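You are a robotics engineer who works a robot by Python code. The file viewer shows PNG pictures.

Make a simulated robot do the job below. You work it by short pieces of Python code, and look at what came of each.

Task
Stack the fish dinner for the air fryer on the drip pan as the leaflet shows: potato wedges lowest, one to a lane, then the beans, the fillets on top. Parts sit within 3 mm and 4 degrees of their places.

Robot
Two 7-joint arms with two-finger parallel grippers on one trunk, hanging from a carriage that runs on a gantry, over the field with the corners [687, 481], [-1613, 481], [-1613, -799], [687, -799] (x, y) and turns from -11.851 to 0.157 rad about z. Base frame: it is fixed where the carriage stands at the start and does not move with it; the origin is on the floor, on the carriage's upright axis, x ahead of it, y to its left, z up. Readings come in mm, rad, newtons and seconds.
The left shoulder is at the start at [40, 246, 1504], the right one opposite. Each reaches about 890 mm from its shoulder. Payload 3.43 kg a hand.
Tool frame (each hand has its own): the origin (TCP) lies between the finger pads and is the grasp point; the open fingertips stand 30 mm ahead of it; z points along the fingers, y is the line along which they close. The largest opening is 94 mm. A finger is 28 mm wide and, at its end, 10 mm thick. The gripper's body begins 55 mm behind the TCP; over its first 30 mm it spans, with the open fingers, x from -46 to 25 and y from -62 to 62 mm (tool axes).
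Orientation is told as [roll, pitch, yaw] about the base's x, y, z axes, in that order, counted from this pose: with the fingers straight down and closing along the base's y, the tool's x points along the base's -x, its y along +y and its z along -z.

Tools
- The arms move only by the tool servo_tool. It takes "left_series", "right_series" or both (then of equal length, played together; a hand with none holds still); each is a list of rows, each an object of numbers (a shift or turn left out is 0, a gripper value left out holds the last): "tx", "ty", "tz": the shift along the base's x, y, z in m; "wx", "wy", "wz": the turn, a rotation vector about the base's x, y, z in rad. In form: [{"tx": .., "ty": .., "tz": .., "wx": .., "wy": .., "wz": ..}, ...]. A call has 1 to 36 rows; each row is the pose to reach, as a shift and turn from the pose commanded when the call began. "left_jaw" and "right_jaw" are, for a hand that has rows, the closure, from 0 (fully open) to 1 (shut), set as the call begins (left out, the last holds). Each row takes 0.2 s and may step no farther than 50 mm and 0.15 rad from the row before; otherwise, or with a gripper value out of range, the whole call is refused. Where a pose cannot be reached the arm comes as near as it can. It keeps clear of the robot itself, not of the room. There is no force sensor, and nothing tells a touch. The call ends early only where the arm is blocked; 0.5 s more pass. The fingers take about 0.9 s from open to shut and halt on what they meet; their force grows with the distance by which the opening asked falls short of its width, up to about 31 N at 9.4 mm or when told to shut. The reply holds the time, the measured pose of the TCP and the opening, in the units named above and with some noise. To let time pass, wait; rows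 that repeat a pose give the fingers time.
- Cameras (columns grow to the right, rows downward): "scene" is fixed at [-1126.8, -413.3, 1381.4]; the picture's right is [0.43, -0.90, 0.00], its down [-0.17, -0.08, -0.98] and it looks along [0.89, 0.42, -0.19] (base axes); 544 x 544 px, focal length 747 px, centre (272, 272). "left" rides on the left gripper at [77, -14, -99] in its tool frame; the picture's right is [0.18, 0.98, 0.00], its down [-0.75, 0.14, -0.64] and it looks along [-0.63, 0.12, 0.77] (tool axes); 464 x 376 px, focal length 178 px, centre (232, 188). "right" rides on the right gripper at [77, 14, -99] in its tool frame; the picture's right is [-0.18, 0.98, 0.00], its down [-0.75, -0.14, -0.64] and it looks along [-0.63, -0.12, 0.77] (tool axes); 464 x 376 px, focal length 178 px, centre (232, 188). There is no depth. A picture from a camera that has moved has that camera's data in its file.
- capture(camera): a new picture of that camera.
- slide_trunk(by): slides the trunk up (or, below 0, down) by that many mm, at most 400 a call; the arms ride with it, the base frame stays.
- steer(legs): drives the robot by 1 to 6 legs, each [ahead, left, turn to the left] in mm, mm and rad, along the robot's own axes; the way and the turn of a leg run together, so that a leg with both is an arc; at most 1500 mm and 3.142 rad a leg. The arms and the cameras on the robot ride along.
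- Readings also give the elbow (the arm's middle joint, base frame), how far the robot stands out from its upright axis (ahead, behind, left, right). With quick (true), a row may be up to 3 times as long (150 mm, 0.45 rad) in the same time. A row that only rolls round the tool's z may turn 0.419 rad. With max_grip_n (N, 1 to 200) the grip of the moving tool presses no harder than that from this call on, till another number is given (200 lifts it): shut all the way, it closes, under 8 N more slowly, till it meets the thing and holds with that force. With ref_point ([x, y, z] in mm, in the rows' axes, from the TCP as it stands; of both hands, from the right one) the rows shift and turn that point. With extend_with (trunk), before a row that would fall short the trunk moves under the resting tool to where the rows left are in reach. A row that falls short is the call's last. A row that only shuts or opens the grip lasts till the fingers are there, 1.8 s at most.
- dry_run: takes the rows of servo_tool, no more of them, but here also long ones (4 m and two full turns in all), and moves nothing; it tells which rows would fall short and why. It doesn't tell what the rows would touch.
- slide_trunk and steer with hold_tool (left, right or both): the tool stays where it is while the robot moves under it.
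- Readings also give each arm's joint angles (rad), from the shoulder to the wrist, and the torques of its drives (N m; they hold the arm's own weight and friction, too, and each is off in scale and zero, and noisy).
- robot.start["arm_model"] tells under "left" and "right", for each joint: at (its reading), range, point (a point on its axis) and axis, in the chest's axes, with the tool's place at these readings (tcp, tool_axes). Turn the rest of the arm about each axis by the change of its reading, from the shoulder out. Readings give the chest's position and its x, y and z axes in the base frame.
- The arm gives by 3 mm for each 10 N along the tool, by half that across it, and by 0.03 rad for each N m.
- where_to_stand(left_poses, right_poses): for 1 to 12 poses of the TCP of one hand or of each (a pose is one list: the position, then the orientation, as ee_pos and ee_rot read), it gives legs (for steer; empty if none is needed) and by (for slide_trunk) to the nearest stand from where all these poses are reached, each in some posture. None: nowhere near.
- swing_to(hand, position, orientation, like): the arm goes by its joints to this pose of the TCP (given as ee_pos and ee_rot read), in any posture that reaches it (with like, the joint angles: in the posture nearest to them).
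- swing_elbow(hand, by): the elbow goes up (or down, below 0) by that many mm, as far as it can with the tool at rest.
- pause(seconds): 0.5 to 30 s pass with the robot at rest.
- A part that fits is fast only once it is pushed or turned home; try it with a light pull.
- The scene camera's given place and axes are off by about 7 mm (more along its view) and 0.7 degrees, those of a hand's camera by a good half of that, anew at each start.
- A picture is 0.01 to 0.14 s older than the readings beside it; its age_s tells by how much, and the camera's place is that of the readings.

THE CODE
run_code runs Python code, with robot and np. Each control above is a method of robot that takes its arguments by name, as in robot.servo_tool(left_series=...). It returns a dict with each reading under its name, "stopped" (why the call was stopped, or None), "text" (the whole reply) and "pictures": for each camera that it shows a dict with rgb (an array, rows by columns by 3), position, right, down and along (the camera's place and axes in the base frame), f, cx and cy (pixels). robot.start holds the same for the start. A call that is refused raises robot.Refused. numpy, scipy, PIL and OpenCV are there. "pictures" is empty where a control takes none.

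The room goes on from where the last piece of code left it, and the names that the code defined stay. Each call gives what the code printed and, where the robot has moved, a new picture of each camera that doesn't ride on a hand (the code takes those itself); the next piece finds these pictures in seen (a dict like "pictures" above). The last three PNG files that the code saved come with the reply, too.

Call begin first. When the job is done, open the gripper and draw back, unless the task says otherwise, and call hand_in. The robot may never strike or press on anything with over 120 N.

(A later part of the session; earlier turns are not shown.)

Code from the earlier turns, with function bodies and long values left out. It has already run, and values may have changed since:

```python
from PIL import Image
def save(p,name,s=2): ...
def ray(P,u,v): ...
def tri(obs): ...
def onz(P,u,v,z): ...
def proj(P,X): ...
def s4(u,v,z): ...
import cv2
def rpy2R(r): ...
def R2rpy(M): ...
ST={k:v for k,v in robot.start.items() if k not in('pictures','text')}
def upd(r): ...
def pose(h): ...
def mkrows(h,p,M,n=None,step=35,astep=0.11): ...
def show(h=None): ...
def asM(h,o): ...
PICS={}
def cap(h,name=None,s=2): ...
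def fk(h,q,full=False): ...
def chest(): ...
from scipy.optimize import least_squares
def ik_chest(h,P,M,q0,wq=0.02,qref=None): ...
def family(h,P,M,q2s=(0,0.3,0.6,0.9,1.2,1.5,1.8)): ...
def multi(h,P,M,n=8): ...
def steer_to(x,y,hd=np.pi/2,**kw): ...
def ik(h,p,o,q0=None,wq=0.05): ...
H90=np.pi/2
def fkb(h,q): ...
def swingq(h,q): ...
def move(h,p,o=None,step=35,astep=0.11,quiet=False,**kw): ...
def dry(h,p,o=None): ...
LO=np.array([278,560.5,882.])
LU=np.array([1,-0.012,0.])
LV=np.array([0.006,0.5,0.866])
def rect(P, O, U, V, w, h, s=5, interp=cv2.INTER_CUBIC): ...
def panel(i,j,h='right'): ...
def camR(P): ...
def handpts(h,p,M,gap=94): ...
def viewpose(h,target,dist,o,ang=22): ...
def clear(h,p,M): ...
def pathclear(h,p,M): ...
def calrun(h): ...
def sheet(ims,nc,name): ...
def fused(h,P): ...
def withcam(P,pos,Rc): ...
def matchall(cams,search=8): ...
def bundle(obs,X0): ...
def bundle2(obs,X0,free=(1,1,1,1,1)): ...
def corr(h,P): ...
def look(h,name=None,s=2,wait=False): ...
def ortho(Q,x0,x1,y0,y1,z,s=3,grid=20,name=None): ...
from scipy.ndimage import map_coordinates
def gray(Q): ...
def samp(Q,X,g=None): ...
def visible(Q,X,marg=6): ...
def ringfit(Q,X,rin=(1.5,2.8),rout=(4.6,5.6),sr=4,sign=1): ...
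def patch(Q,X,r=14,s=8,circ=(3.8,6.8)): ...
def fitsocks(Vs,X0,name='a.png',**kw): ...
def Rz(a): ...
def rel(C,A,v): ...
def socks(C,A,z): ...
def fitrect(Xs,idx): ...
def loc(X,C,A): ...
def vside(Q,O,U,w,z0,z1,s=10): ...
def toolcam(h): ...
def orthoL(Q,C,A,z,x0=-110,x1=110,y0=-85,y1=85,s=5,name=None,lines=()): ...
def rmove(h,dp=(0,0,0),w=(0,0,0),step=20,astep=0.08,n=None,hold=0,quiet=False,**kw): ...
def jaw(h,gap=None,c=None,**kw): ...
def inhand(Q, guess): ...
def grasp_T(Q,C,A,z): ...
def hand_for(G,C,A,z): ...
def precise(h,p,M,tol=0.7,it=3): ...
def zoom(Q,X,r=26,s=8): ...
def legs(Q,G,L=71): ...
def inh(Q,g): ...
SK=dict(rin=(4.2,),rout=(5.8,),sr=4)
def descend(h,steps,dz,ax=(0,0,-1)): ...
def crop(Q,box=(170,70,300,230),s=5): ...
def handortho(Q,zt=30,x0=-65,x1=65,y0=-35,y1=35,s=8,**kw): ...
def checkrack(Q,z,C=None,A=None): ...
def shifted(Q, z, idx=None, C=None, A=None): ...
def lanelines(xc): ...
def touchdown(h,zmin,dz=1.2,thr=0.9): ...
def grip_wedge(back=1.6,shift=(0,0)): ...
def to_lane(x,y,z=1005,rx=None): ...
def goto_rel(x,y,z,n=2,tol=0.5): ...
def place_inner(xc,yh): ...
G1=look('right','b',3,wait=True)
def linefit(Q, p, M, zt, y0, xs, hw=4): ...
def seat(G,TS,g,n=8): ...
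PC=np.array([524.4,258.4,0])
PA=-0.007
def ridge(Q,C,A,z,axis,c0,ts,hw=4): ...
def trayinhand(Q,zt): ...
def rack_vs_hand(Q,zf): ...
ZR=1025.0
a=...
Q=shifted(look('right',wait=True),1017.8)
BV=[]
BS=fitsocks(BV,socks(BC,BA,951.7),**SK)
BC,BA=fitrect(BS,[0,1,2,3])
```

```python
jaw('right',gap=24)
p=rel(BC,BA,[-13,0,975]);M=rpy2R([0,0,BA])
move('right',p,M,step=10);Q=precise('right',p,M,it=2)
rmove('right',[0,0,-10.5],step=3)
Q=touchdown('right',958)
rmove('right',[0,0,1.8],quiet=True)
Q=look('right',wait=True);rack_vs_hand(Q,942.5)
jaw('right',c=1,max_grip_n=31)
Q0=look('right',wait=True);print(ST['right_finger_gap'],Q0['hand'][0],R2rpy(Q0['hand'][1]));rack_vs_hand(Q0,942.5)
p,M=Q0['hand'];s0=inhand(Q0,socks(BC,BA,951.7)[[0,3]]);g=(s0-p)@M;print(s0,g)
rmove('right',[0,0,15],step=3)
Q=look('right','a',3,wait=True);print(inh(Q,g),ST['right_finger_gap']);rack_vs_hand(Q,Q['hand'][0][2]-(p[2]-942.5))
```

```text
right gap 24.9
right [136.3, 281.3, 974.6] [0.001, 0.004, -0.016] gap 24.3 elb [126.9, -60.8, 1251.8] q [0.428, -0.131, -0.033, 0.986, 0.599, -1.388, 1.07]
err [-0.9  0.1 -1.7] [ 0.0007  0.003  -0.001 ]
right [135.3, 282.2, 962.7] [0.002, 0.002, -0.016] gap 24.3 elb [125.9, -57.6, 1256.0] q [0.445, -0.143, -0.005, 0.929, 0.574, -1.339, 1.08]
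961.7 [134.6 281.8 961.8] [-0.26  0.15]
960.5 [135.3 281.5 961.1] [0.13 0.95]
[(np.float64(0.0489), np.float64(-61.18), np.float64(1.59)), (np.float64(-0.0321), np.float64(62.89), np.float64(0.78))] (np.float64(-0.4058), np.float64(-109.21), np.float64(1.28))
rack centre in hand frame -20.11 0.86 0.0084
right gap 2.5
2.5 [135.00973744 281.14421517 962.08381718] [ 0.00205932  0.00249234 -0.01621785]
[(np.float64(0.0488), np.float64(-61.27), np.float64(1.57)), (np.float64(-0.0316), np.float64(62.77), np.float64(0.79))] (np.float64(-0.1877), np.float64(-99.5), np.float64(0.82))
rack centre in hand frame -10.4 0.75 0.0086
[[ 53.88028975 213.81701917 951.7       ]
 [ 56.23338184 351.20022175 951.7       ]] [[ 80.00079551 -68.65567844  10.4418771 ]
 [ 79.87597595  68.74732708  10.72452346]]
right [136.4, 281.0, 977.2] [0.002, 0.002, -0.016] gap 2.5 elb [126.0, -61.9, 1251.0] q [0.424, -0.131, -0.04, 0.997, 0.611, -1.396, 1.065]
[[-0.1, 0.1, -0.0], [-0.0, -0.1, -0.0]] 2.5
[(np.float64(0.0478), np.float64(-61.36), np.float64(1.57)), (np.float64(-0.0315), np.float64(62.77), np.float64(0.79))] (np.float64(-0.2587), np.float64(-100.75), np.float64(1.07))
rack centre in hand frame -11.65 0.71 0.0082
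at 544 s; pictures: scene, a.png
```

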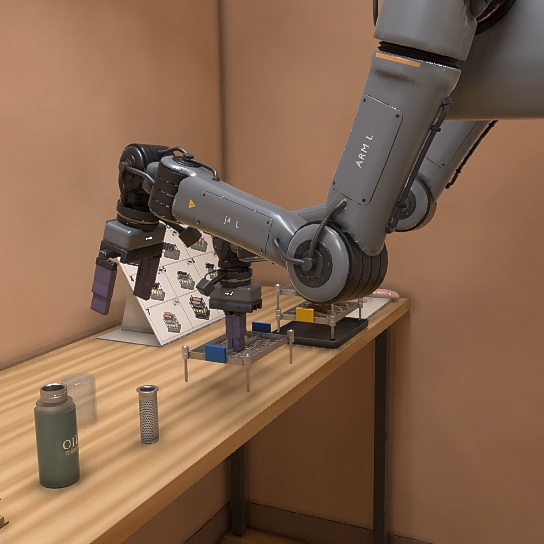

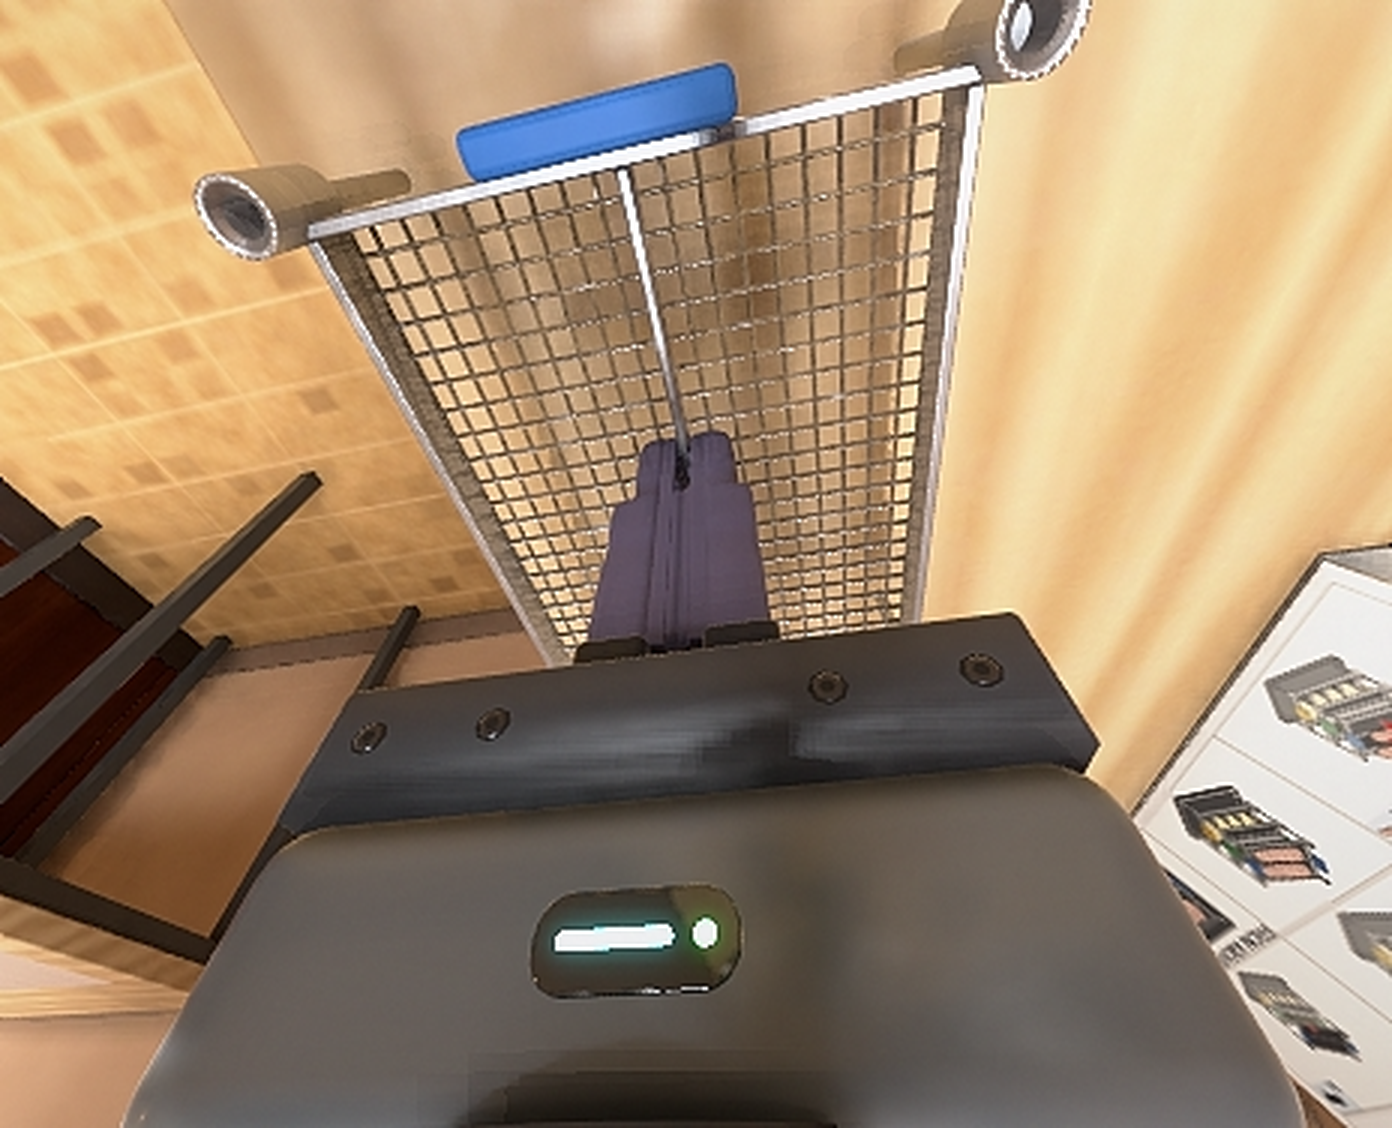

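```python
M0=Q0['hand'][1];GB=(np.array([-14.05,0.05,10.9]),M0.T@Rz(R2rpy(M0)[2]))
rmove('right',[0,10,155],step=12)
Q=look('right',wait=True);print(inh(Q,g),legs(Q,GB)[:,2])
if legs(Q,GB)[:,2].min()>1042:
    steer_to(280,-300);show('right')
    p,M=hand_for(GB,PC,PA,1017.8+71+22);move('right',p,M,step=10)
    Q=precise('right',p,M,it=2);save(Q,'a.png',3);print(inh(Q,g));checkrack(Q,1017.8)
```

```text
right [135.1, 290.3, 1132.3] [0.002, 0.002, -0.016] gap 2.5 elb [187.8, -44.6, 1261.9] q [0.485, 0.077, -0.351, 1.381, 0.756, -1.906, 1.133]
[[0.0, 0.1, 0.0], [-0.0, -0.0, 0.0]] [1050.65855738 1050.71210153 1050.58270293 1050.52915878]
robot [281.2, -303.1, 1.574] [283.1, -296.8, 1544.2]
right [489.7, 260.5, 1132.3] [0.002, 0.001, -0.006] gap 2.5 elb [545.0, -75.5, 1258.7] q [0.485, 0.075, -0.351, 1.381, 0.756, -1.904, 1.133]
right [507.8, 257.8, 1122.4] [0.002, 0.001, -0.006] gap 2.5 elb [546.9, -82.6, 1255.3] q [0.463, 0.084, -0.307, 1.379, 0.749, -1.881, 1.096]
err [ 0.7  0.2 -0.5] [-0.0017 -0.0013  0.0003]
[[0.1, 0.2, 0.0], [-0.0, -0.0, -0.0]]
  socket 0 [1.3 1.  0. ] 0.43
  socket 1 [-3.3 -0.7  0. ] 0.02
  socket 3 [0.7 0.4 0. ] 0.43
at 553 s; pictures: scene, a.png
```

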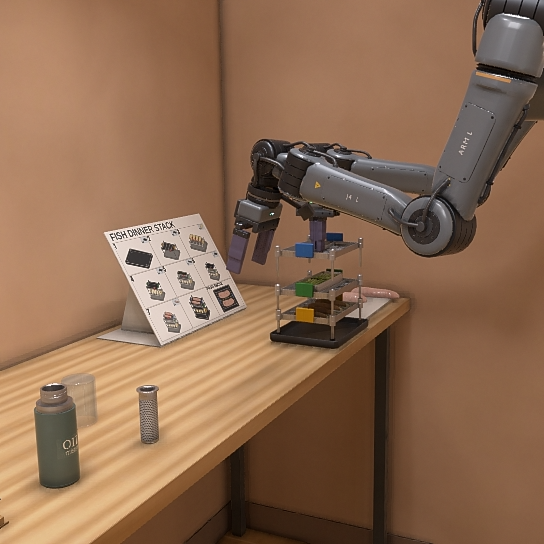

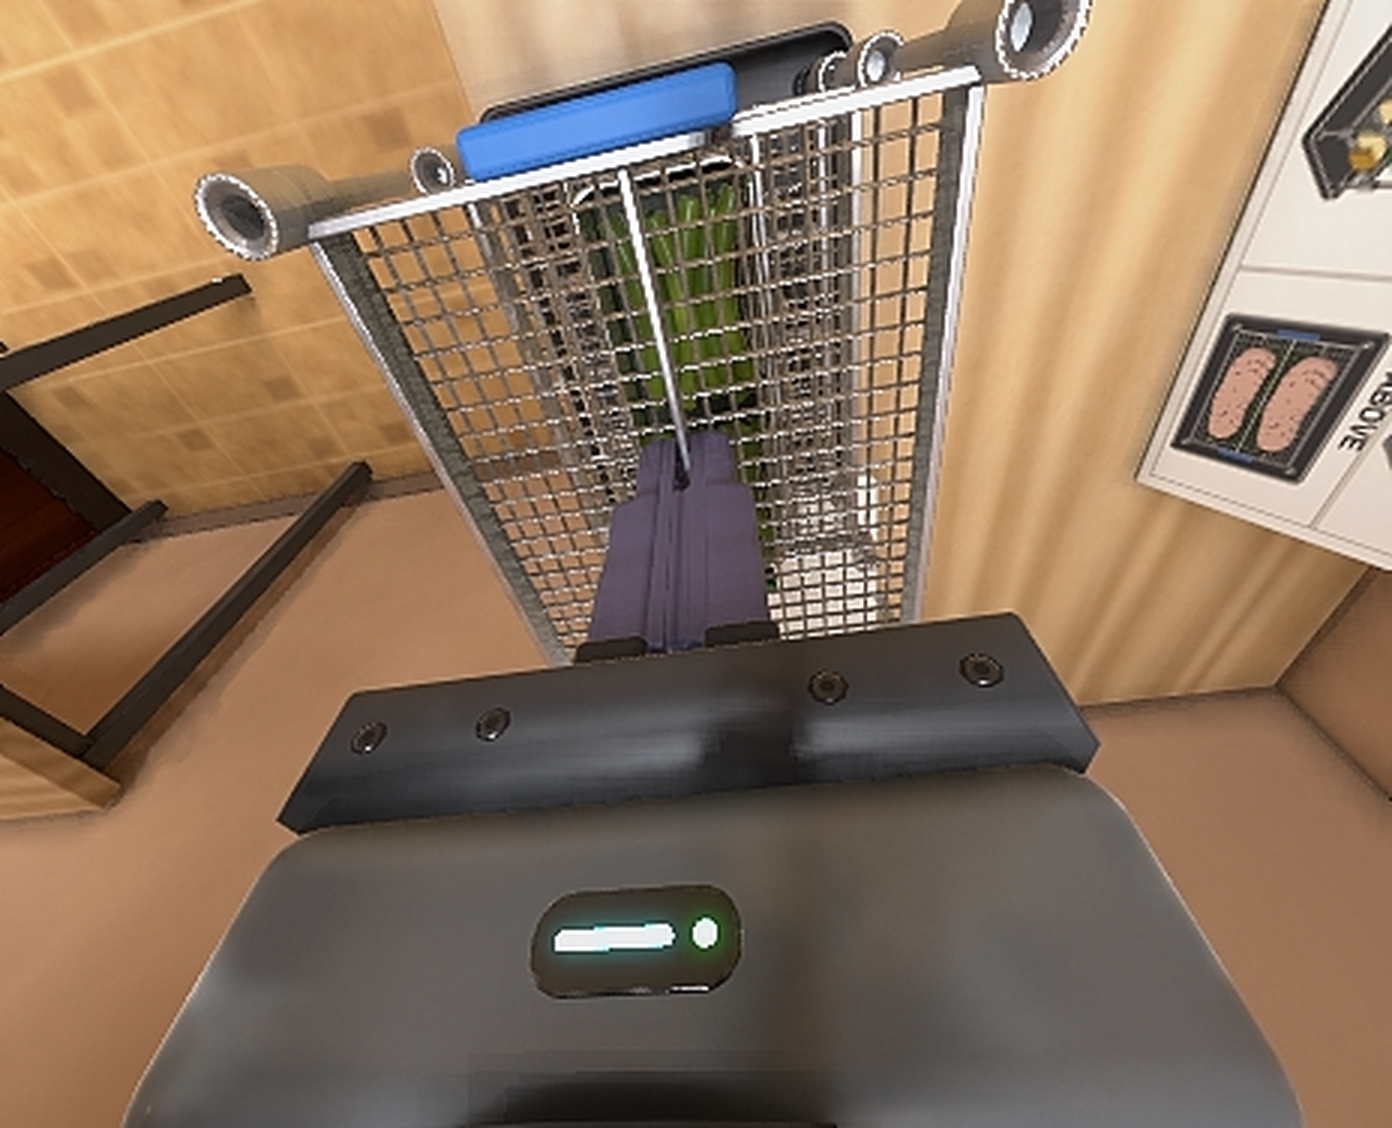

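```python
TS=socks(PC,PA,1017.8)
rmove('right',[0.3,0.4,-17.5],[0.001,0,0.001],step=5)
Q=look('right',wait=True);print((legs(Q,GB)-TS).round(1));checkrack(Q,1017.8);ims=[zoom(Q,X) for X in TS[[0,3]]]
sheet(ims,2,'a.png')
```

```text
right [511.7, 260.5, 1104.3] [0.0, 0.001, -0.006] gap 2.5 elb [539.4, -82.5, 1250.9] q [0.456, 0.056, -0.271, 1.328, 0.744, -1.82, 1.072]
[[0.4 1.9 5.1]
 [0.4 2.  5.2]
 [0.3 2.  5.2]
 [0.3 1.9 5. ]]
  socket 0 [0.8 1.7 0. ] 0.38
  socket 1 [ 3.6 -1.6  0. ] 0.02
  socket 3 [0.5 0.7 0. ] 0.39
at 555 s; pictures: scene, a.png
```

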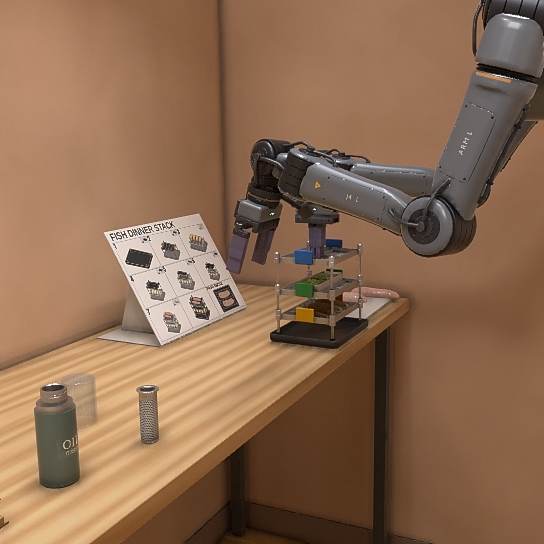

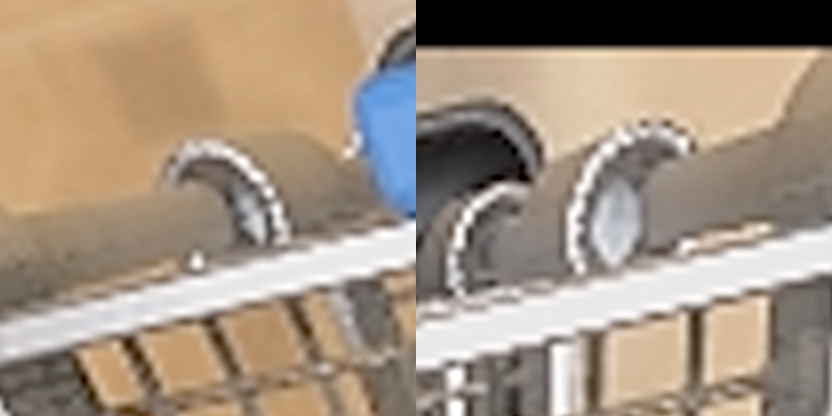

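```python
rmove('right',[0.2,-0.7,0],quiet=True,hold=1)
Q=seat(GB,TS,g,9);save(Q,'a.png',2)
```

```text
0 [1.6 0.8 1.2] [1.3 1.4 1.1 1. ] [[0.1, 0.2, 0.0], [0.0, 0.0, -0.0]] [-0.88  0.98 -0.01  0.19  0.1 ]
1 [ 0.6  0.1 -2.1] [-2.  -2.  -2.2 -2.2] [[0.1, 0.2, 0.0], [0.0, 0.0, -0.0]] [-0.05  0.55  0.49  0.08  0.  ]
2 [ 1.2 -0.7 -5. ] [-5.  -4.9 -4.9 -5. ] [[0.1, 0.2, 0.0], [-0.0, -0.0, -0.0]] [0.62 0.75 0.26 0.03 0.04]
3 [ 0.1 -0.8 -7.1] [-7.2 -7.  -7.1 -7.3] [[0.1, 0.2, 0.0], [0.0, 0.0, -0.0]] [0.27 0.85 0.21 0.14 0.03]
4 [  0.5  -0.3 -10.6] [-10.4 -10.5 -10.8 -10.7] [[0.1, 0.2, 0.0], [-0.0, -0.0, 0.0]] [-0.77  0.51  0.11  0.12  0.  ]
5 [ -0.5   0.2 -11.9] [-11.8 -12.  -12.  -11.8] [[0.0, 0.1, 0.0], [-0.0, 0.0, -0.0]] [2.98 0.41 0.87 0.17 0.02]
at 560 s; pictures: scene, a.png
```

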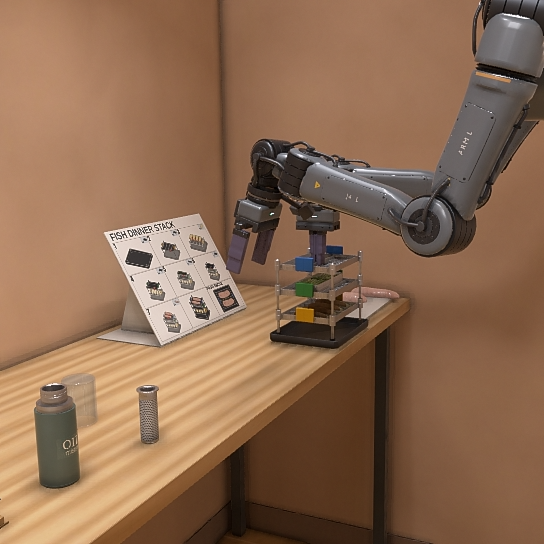

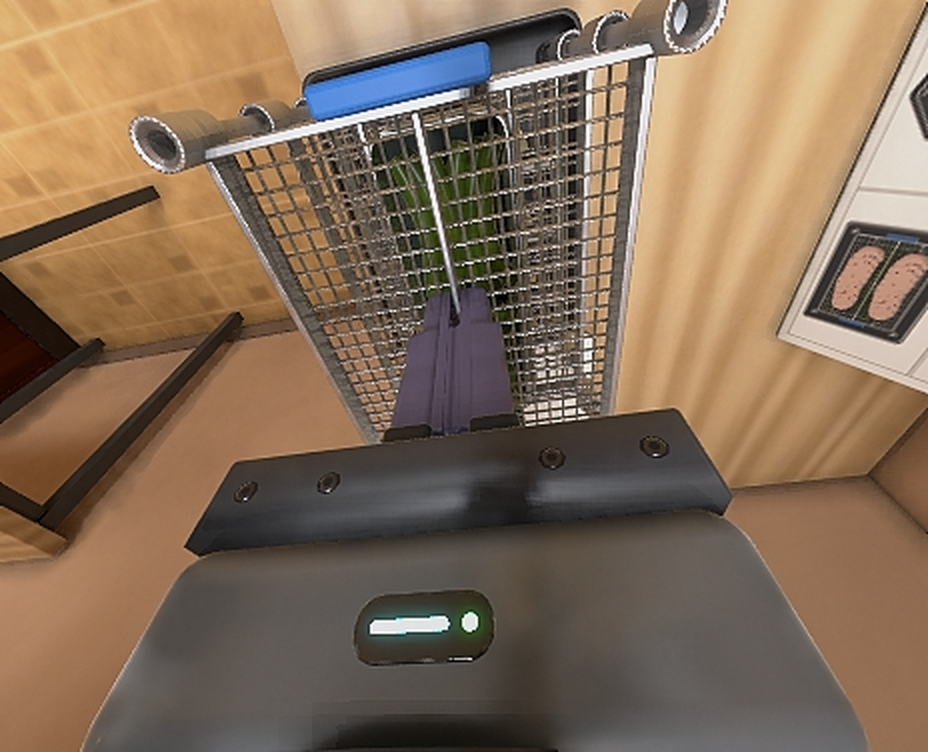

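```python
rmove('right',[0,0,1.8],quiet=True)
jaw('right',gap=24)
rmove('right',[0,0,14],step=3,quiet=True)
rmove('right',[0,0,32],step=12)
jaw('right',c=0)
V=[look('right',wait=True)]
checkrack(V[0],1077.6)
# leaflet top view, averaged over several views
c=LO+LU*(8+135*2.5)+LV*(8+87*0.5)
Ps=[corr('right',PICS['pan02']),corr('right',PICS['pan01']),corr('right',PICS['pan00'])]
ims=[rect(P,c-LU*60-LV*45,LU,LV,120,90,s=12) for P in Ps]
Image.fromarray(ims[0]).save('a.png')
```

```text
right gap 24.6
right [510.8, 257.2, 1134.0] [0.002, 0.003, -0.006] gap 24.6 elb [556.0, -78.9, 1256.5] q [0.471, 0.101, -0.314, 1.401, 0.745, -1.915, 1.103]
right gap 93.9
  socket 0 [0.7 0.  0. ] 0.49
  socket 3 [ 0.5 -0.6  0. ] 0.55
at 568 s; pictures: scene, a.png
```

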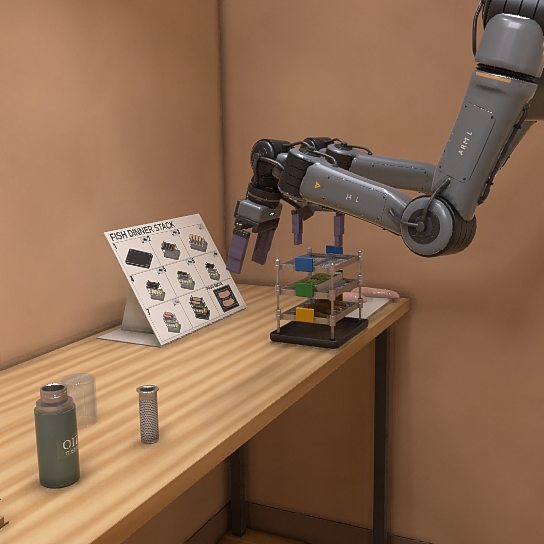

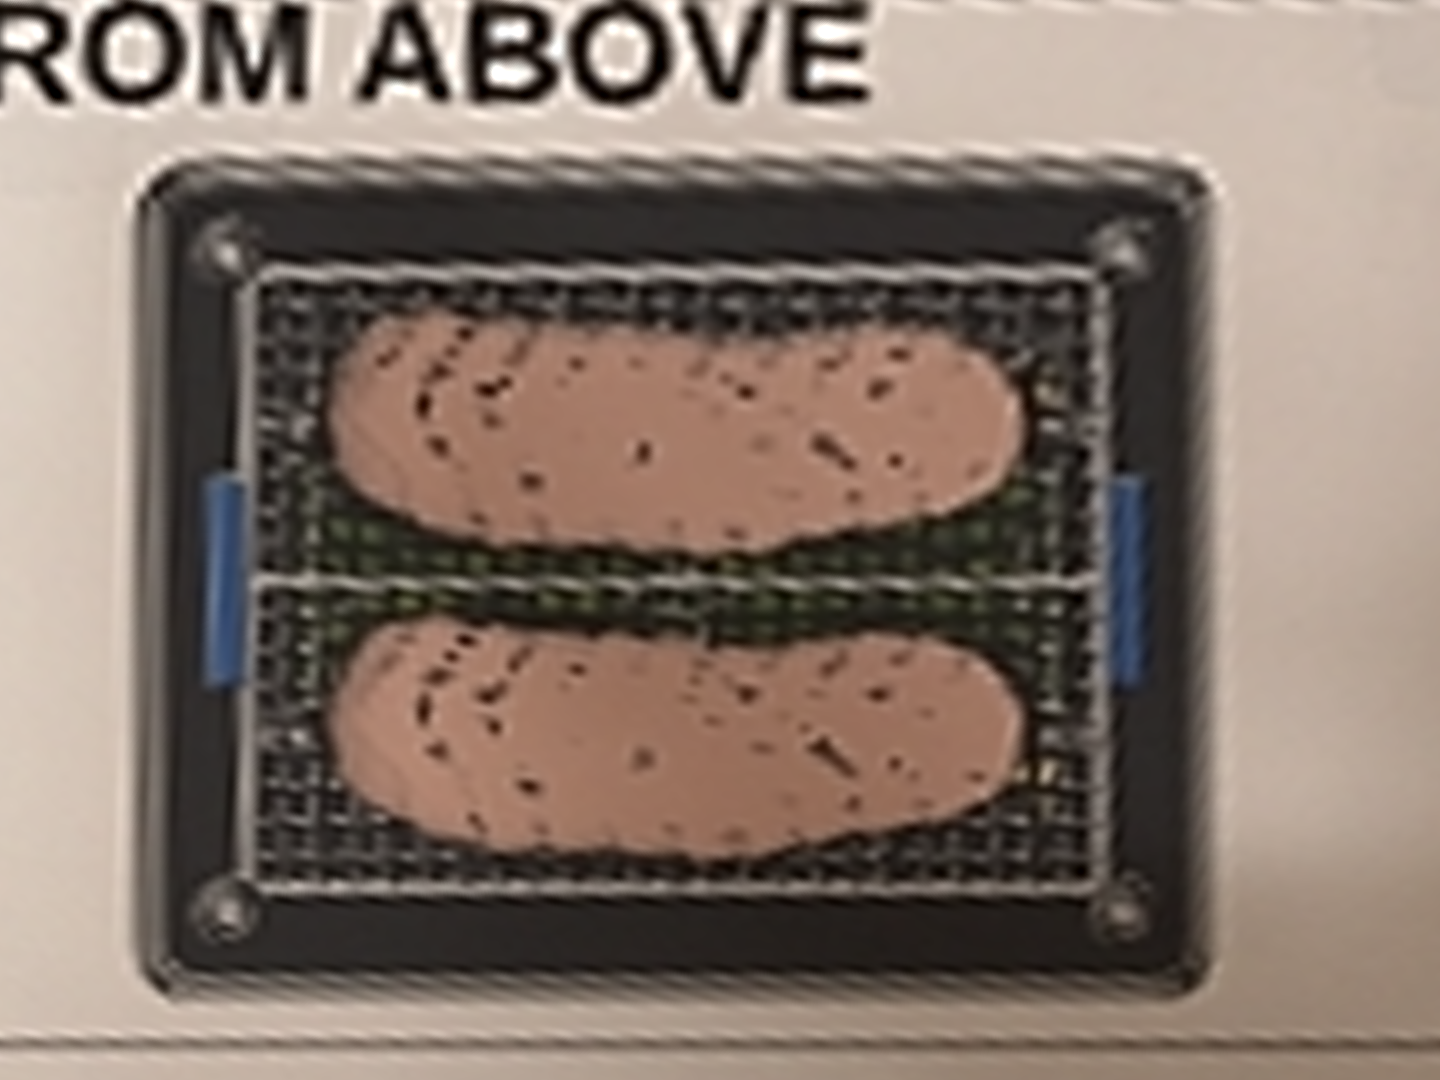

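```python
im=ims[0].astype(float)
pink=((im[...,0]>105)&(im[...,0]-im[...,1]>25)&(im[...,0]-im[...,2]>35)).astype(np.uint8)
pink[:285]=0;pink[878:]=0;pink[:,:300]=0;pink[:,1034:]=0
pink=cv2.morphologyEx(pink,cv2.MORPH_OPEN,np.ones((9,9),np.uint8));pink=cv2.morphologyEx(pink,cv2.MORPH_CLOSE,np.ones((21,21),np.uint8))
cs=sorted(cv2.findContours(pink,cv2.RETR_EXTERNAL,cv2.CHAIN_APPROX_NONE)[0],key=cv2.contourArea)[-2:]
FP=[np.c_[(c[:,0,0]+0.5-674.7)/4.81,(580.3-c[:,0,1]-0.5)/4.80] for c in cs];FP.sort(key=lambda a:a[:,1].mean())
def polystats(P):
    m=cv2.moments(P.astype(np.float32));return np.array([m['m10']/m['m00'],m['m01']/m['m00']]),0.5*np.arctan2(2*m['mu11'],m['mu20']-m['mu02']),abs(m['m00'])
for P in FP: print(P.min(0).round(1),P.max(0).round(1),polystats(P))
cp,_=chest()
move('left',[cp[0]-330,260,1210],[0,-0.55,H90])
move('right',[530,270,1135],[0,0,0.0])
steer_to(600,-240);show()
FV=[]
for p in ([850,320,1060],[880,320,1010]):
    move('right',p,[0,0,0],quiet=True);FV.append(look('right',wait=True))
sheet([ortho(Q,790,1020,160,420,899,s=3.5) for Q in FV],2,'a.png');save(FV[1],'b.png',3);show('right')
```

```text
[-70.5 -57.5] [71.9 -8.4] (array([ -1.26638304, -32.98887939]), np.float64(-0.011591211203645022), 5546.084575065266)
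[-70.3   6.2] [71.9 55. ] (array([-0.98060691, 30.72633652]), np.float64(-0.01004389818988963), 5544.417002845435)
left [-46.8, 259.1, 1210.7] [0.001, -0.548, 1.57] gap 94.2 elb [65.8, -152.4, 1223.8] q [0.243, -0.113, 0.351, 1.888, -0.22, -1.562, -0.147]
right [530.3, 271.0, 1134.1] [-0.001, 0.005, -0.006] gap 93.9 elb [555.8, -67.1, 1262.3] q [0.504, 0.096, -0.258, 1.342, 0.724, -1.89, 1.063]
robot [594.8, -242.0, 1.573] [597.8, -239.5, 1544.1]
left [266.8, 319.4, 1210.0] [0.003, -0.548, 1.57] gap 94.2 elb [380.0, -90.0, 1222.3] q [0.241, -0.11, 0.349, 1.89, -0.218, -1.562, -0.145]
right [847.2, 330.6, 1134.0] [-0.001, 0.003, -0.008] gap 93.9 elb [868.0, -10.7, 1262.4] q [0.503, 0.096, -0.26, 1.344, 0.726, -1.89, 1.065]
right [879.7, 319.9, 1009.9] [0.001, -0.004, 0.0] gap 93.9 elb [835.0, -26.2, 1252.8] q [0.449, -0.035, 0.017, 1.066, 0.628, -1.499, 0.942]
at 575 s; pictures: scene, a.png, b.png
```

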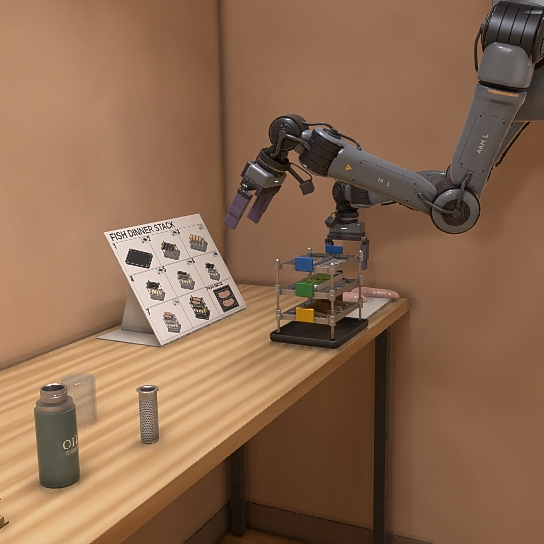

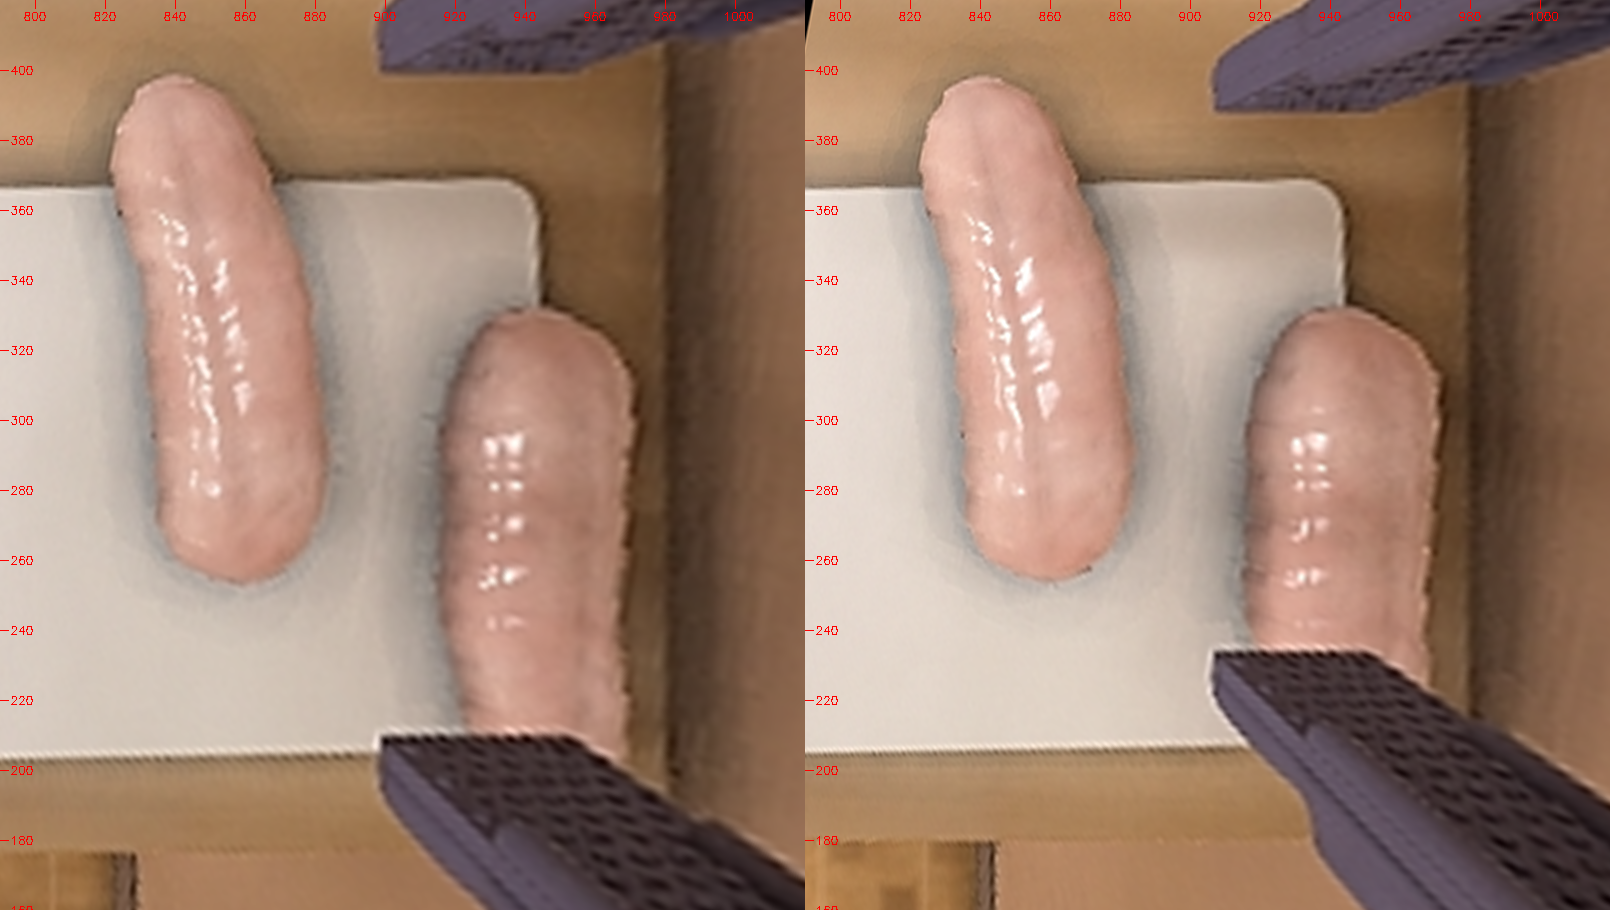

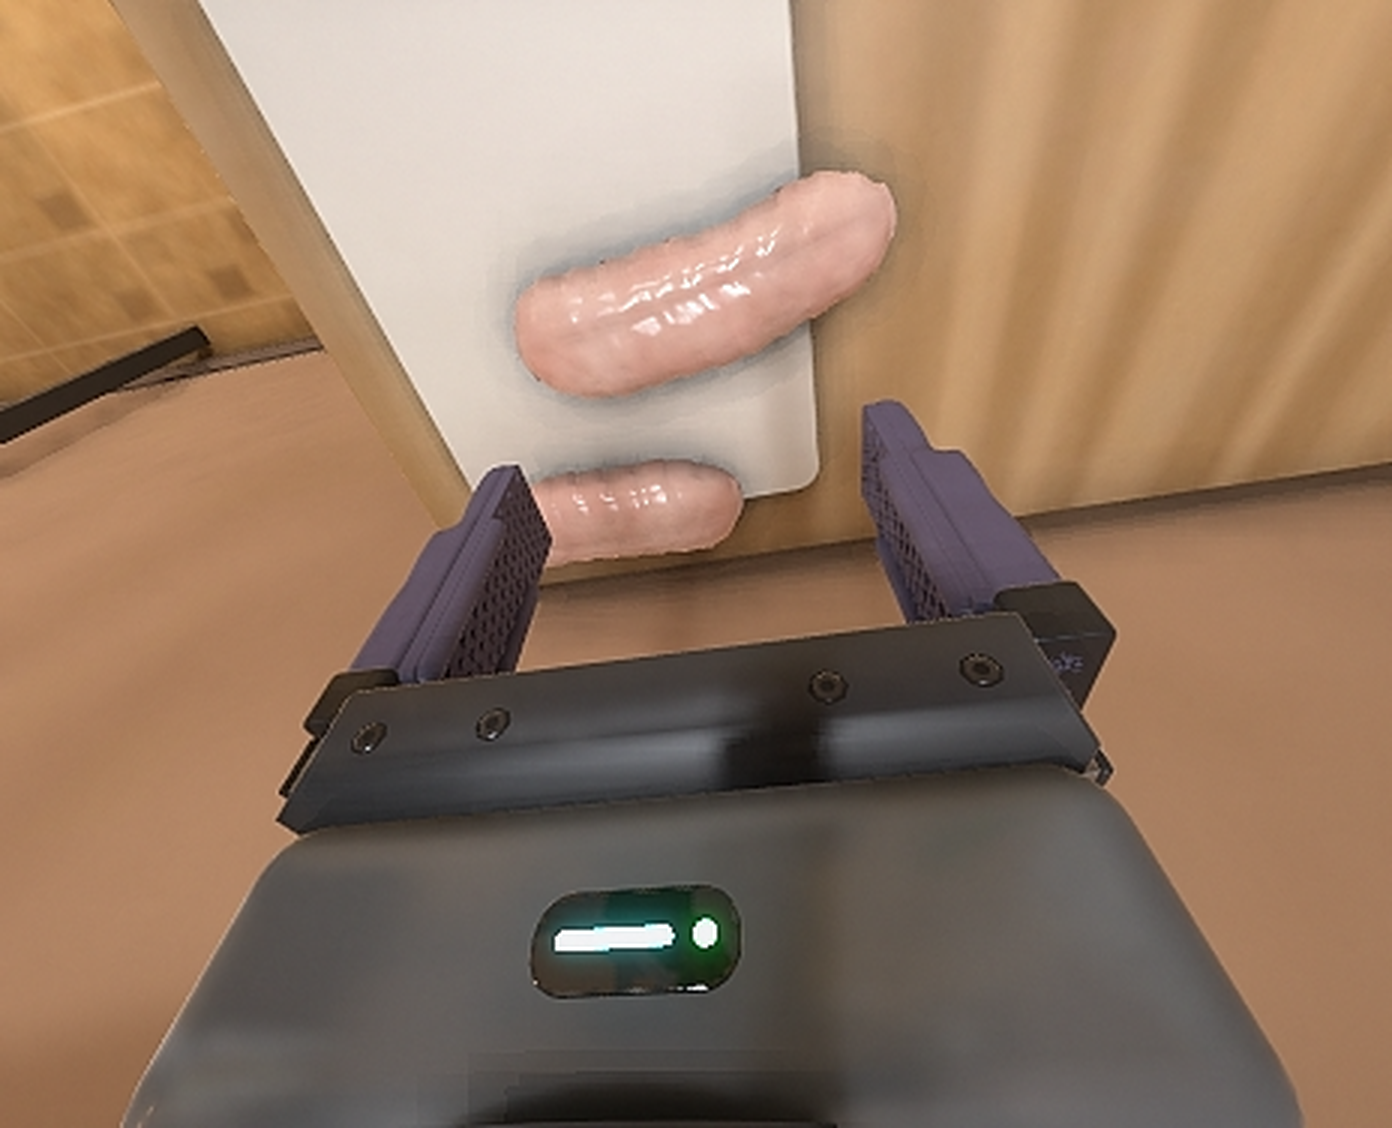

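```python
print('floor line',[onz(FV[1],u/3,v/3,0) for u,v in((130,385),(320,345))],[onz(FV[1],u/3,v/3,80) for u,v in((130,392),(320,352))])
print('table end',[onz(G1,u/3,v/3,881) for u,v in((200,562),(600,563))],'back',[onz(G1,u/3,v/3,881) for u,v in((1033,530),(1275,5))])
ls=[]
for u,v in((1112,665),(1392,1030)):
    o,d=ray(G1,u/3,v/3);print('corner dir',o.round(),np.degrees(np.arctan2(d[1],d[0])))
F1A=np.radians(98);F1C=np.array([853,325,0.])
move('right',rel(F1C,F1A,[0,0,1020]),[0,0,F1A],astep=0.1)
F1V=[look('right',wait=True)]
for v in ([30,15,985],[-10,-15,975]):
    move('right',rel(F1C,F1A,v),[0,0,F1A],quiet=True);F1V.append(look('right',wait=True))
show('right');save(F1V[2],'b.png',3)
sheet([orthoL(Q,F1C,F1A,897,-90,90,-40,40,s=6) for Q in F1V],1,'a.png');print([loc(Q['position'],F1C,F1A) for Q in F1V])
```

```text
floor line [array([1020.4, -928.9,    0. ]), array([1020.1, -479.4,    0. ])] [array([1016.8, -850.3,   80. ]), array([1015.9, -429. ,   80. ])]
table end [array([984.8, 190.3, 881. ]), array([995.8, 477.9, 881. ])] back [array([976.7, 778.7, 881. ]), array([726.6, 778.4, 881. ])]
corner dir [ 750.  556. 1176.] 42.553355503909394
corner dir [ 750.  556. 1176.] 42.785463675332956
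right [853.2, 324.5, 1020.7] [0.001, 0.001, 1.708] gap 93.9 elb [854.3, -37.7, 1247.6] q [0.412, 0.017, 0.035, 1.147, -0.169, -1.559, -0.009]
right [869.4, 316.3, 973.8] [0.003, 0.0, 1.708] gap 93.9 elb [861.4, -36.1, 1248.5] q [0.414, 0.045, 0.042, 1.012, -0.175, -1.426, -0.021]
[array([ -79.7,   16. , 1124.7]), array([ -48.1,   29.7, 1090.2]), array([-9.0100e+01,  9.0000e-01,  1.0784e+03])]
at 583 s; pictures: scene, b.png, a.png
```

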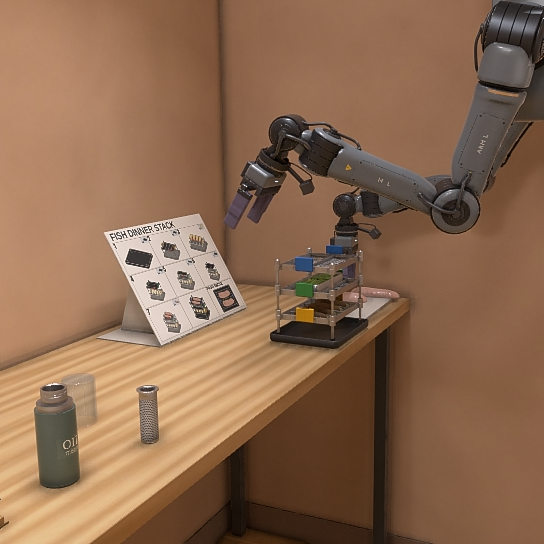

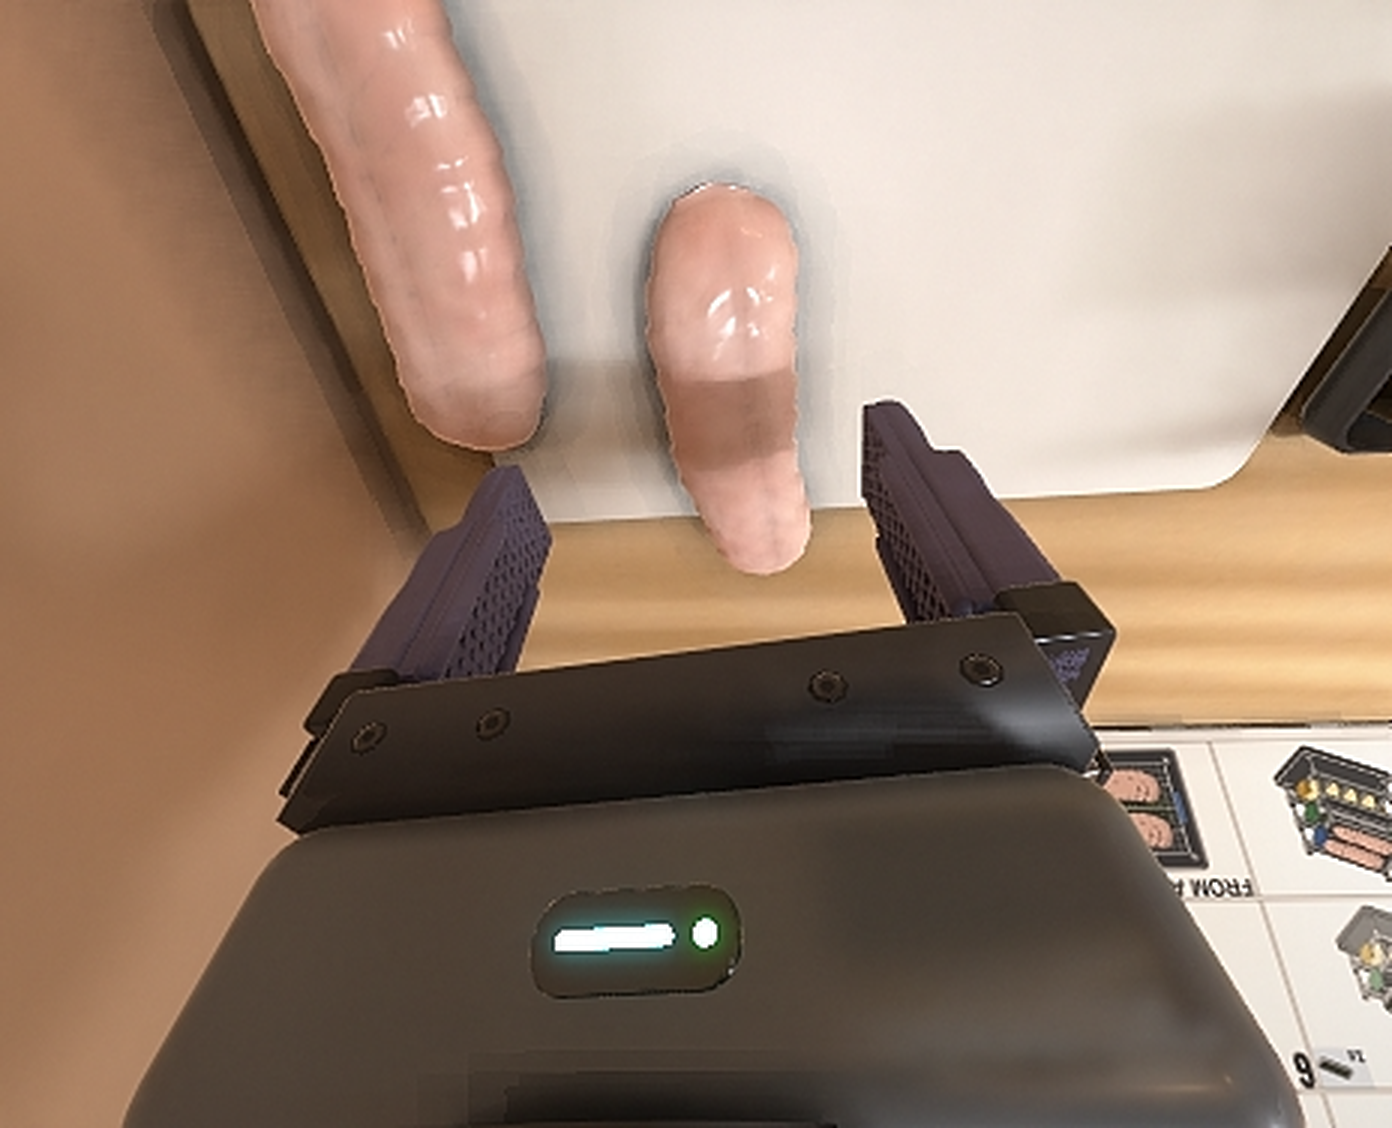

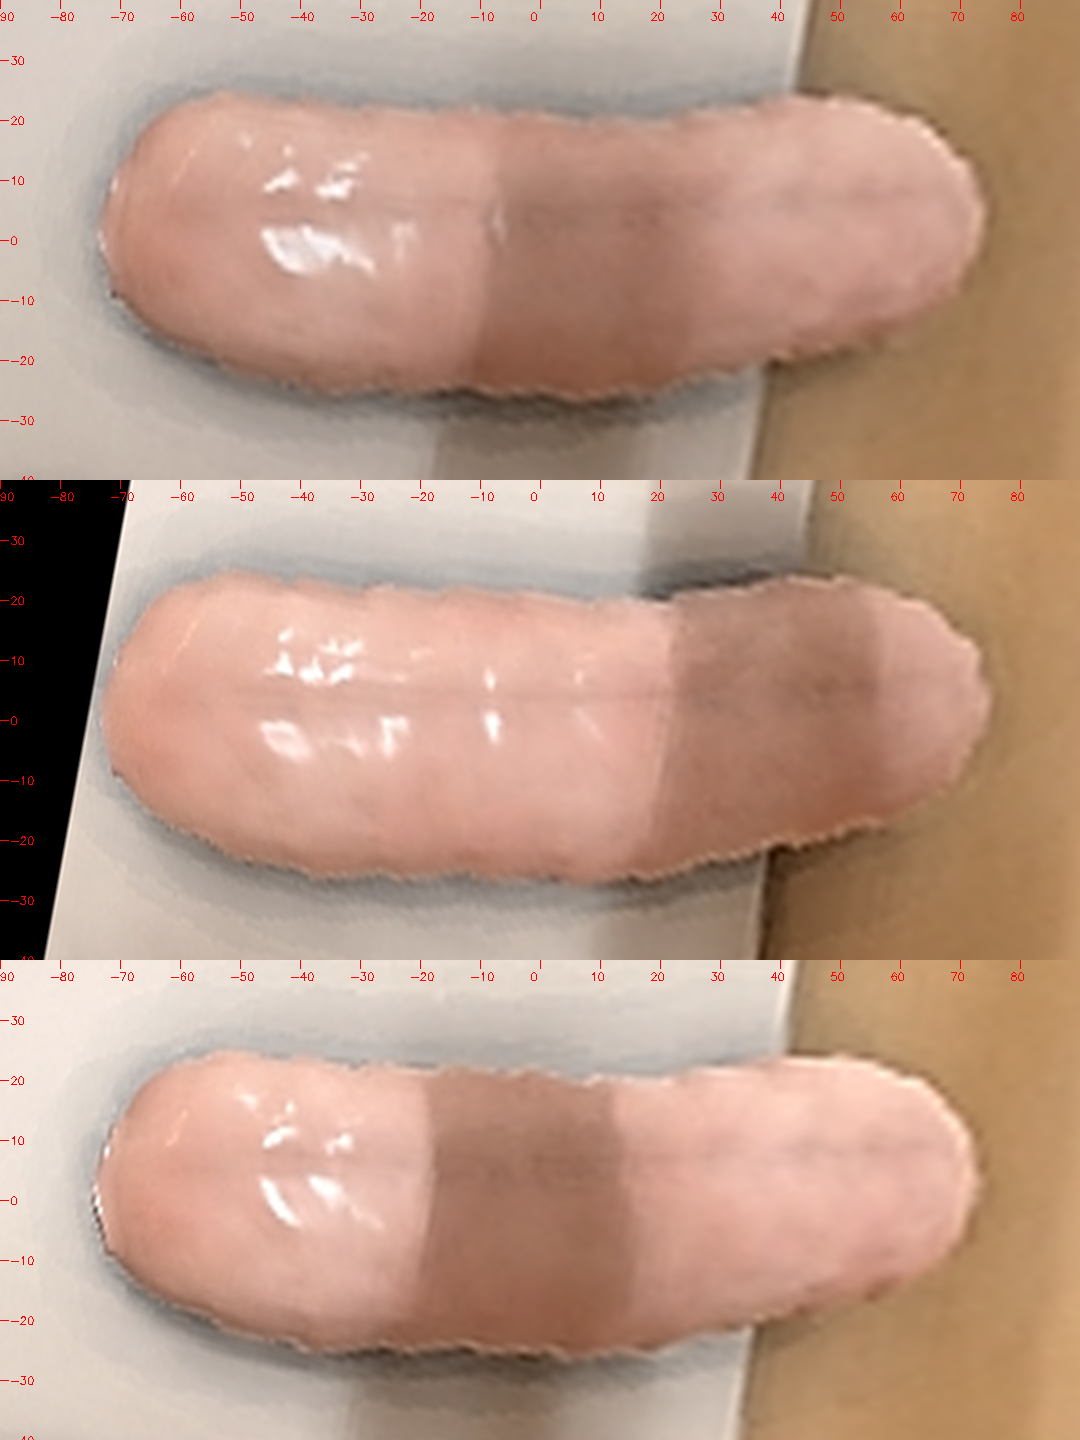

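```python
from scipy.spatial import cKDTree
FM_=FP[0]-[0,-32.3]   # model outline in the fillet's own frame
def fillet_outline(Q,C,A,z,s=5,box=(-90,90,-40,40)):
    x0,x1,y0,y1=box;R=Rz(A)
    im=rect(Q,rel(C,A,[x0,y0,z]),R[:,0],R[:,1],x1-x0,y1-y0,s=s).astype(float);b=cv2.GaussianBlur(im,(0,0),1.5)
    r,g_,bl=b[...,0],b[...,1],b[...,2]
    m=(((r-g_)/(r+1)>0.13)&((r-g_)>1.25*(g_-bl))&(r>70)&(g_>bl)).astype(np.uint8)
    m=cv2.morphologyEx(m,cv2.MORPH_OPEN,np.ones((7,7),np.uint8));m=cv2.morphologyEx(m,cv2.MORPH_CLOSE,np.ones((15,15),np.uint8))
    c=max(cv2.findContours(m,cv2.RETR_EXTERNAL,cv2.CHAIN_APPROX_NONE)[0],key=cv2.contourArea)
    return np.c_[x0+(c[:,0,0]+0.5)/s,y1-(c[:,0,1]+0.5)/s],im.astype(np.uint8)
def signed(Pm,X):
    c=Pm.astype(np.float32).reshape(-1,1,2);return np.array([cv2.pointPolygonTest(c,(float(x),float(y)),True) for x,y in X])
from scipy.ndimage import distance_transform_edt
_m=np.zeros((900,1900),np.uint8);cv2.fillPoly(_m,[np.round((FM_+[95,45])*10).astype(np.int32)],1)
SDF=cv2.GaussianBlur((distance_transform_edt(1-_m)-distance_transform_edt(_m))/10,(0,0),8)
def fit_fillet(Q,C,A,z,sel=None,box=(-90,90,-40,40),s=5):
    P,im=fillet_outline(Q,C,A,z,s,box);P=P[::3]
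    if sel is not None: P=P[sel(P)]
    def f(x):
        L_=(P-x[:2])@Rz(x[2]/70)[:2,:2];u=(L_+[95,45])*10
        return map_coordinates(SDF,[u[:,1],u[:,0]],order=1,mode='nearest')-x[3]
    so=least_squares(f,[0,0,0,0.8],loss='cauchy',f_scale=0.6,diff_step=None,x_scale=1)
    x=so.x;print('dx,dy,deg,grow',np.round([x[0],x[1],np.degrees(x[2]/70),x[3]],2),'med',np.median(np.abs(so.fun)).round(2))
    im=im.copy()
    for q in P: cv2.circle(im,(int((q[0]-box[0])*s),int((box[3]-q[1])*s)),1,(0,160,0),-1)
    for q in FM_[::12]: cv2.circle(im,(int((q[0]-box[0])*s),int((box[3]-q[1])*s)),1,(0,0,255),-1)
    return x[0],x[1],x[2]/70,im
o=[fit_fillet(Q,F1C,F1A,901) for Q in F1V];sheet([a[3] for a in o],1,'a.png')
```

```text
dx,dy,deg,grow [-1.09  0.35  1.56  1.72] med 0.39
dx,dy,deg,grow [-0.09  0.19  1.24  1.9 ] med 0.51
dx,dy,deg,grow [-2.56  0.32  1.4   1.33] med 0.44
at 583 s; pictures: a.png
```

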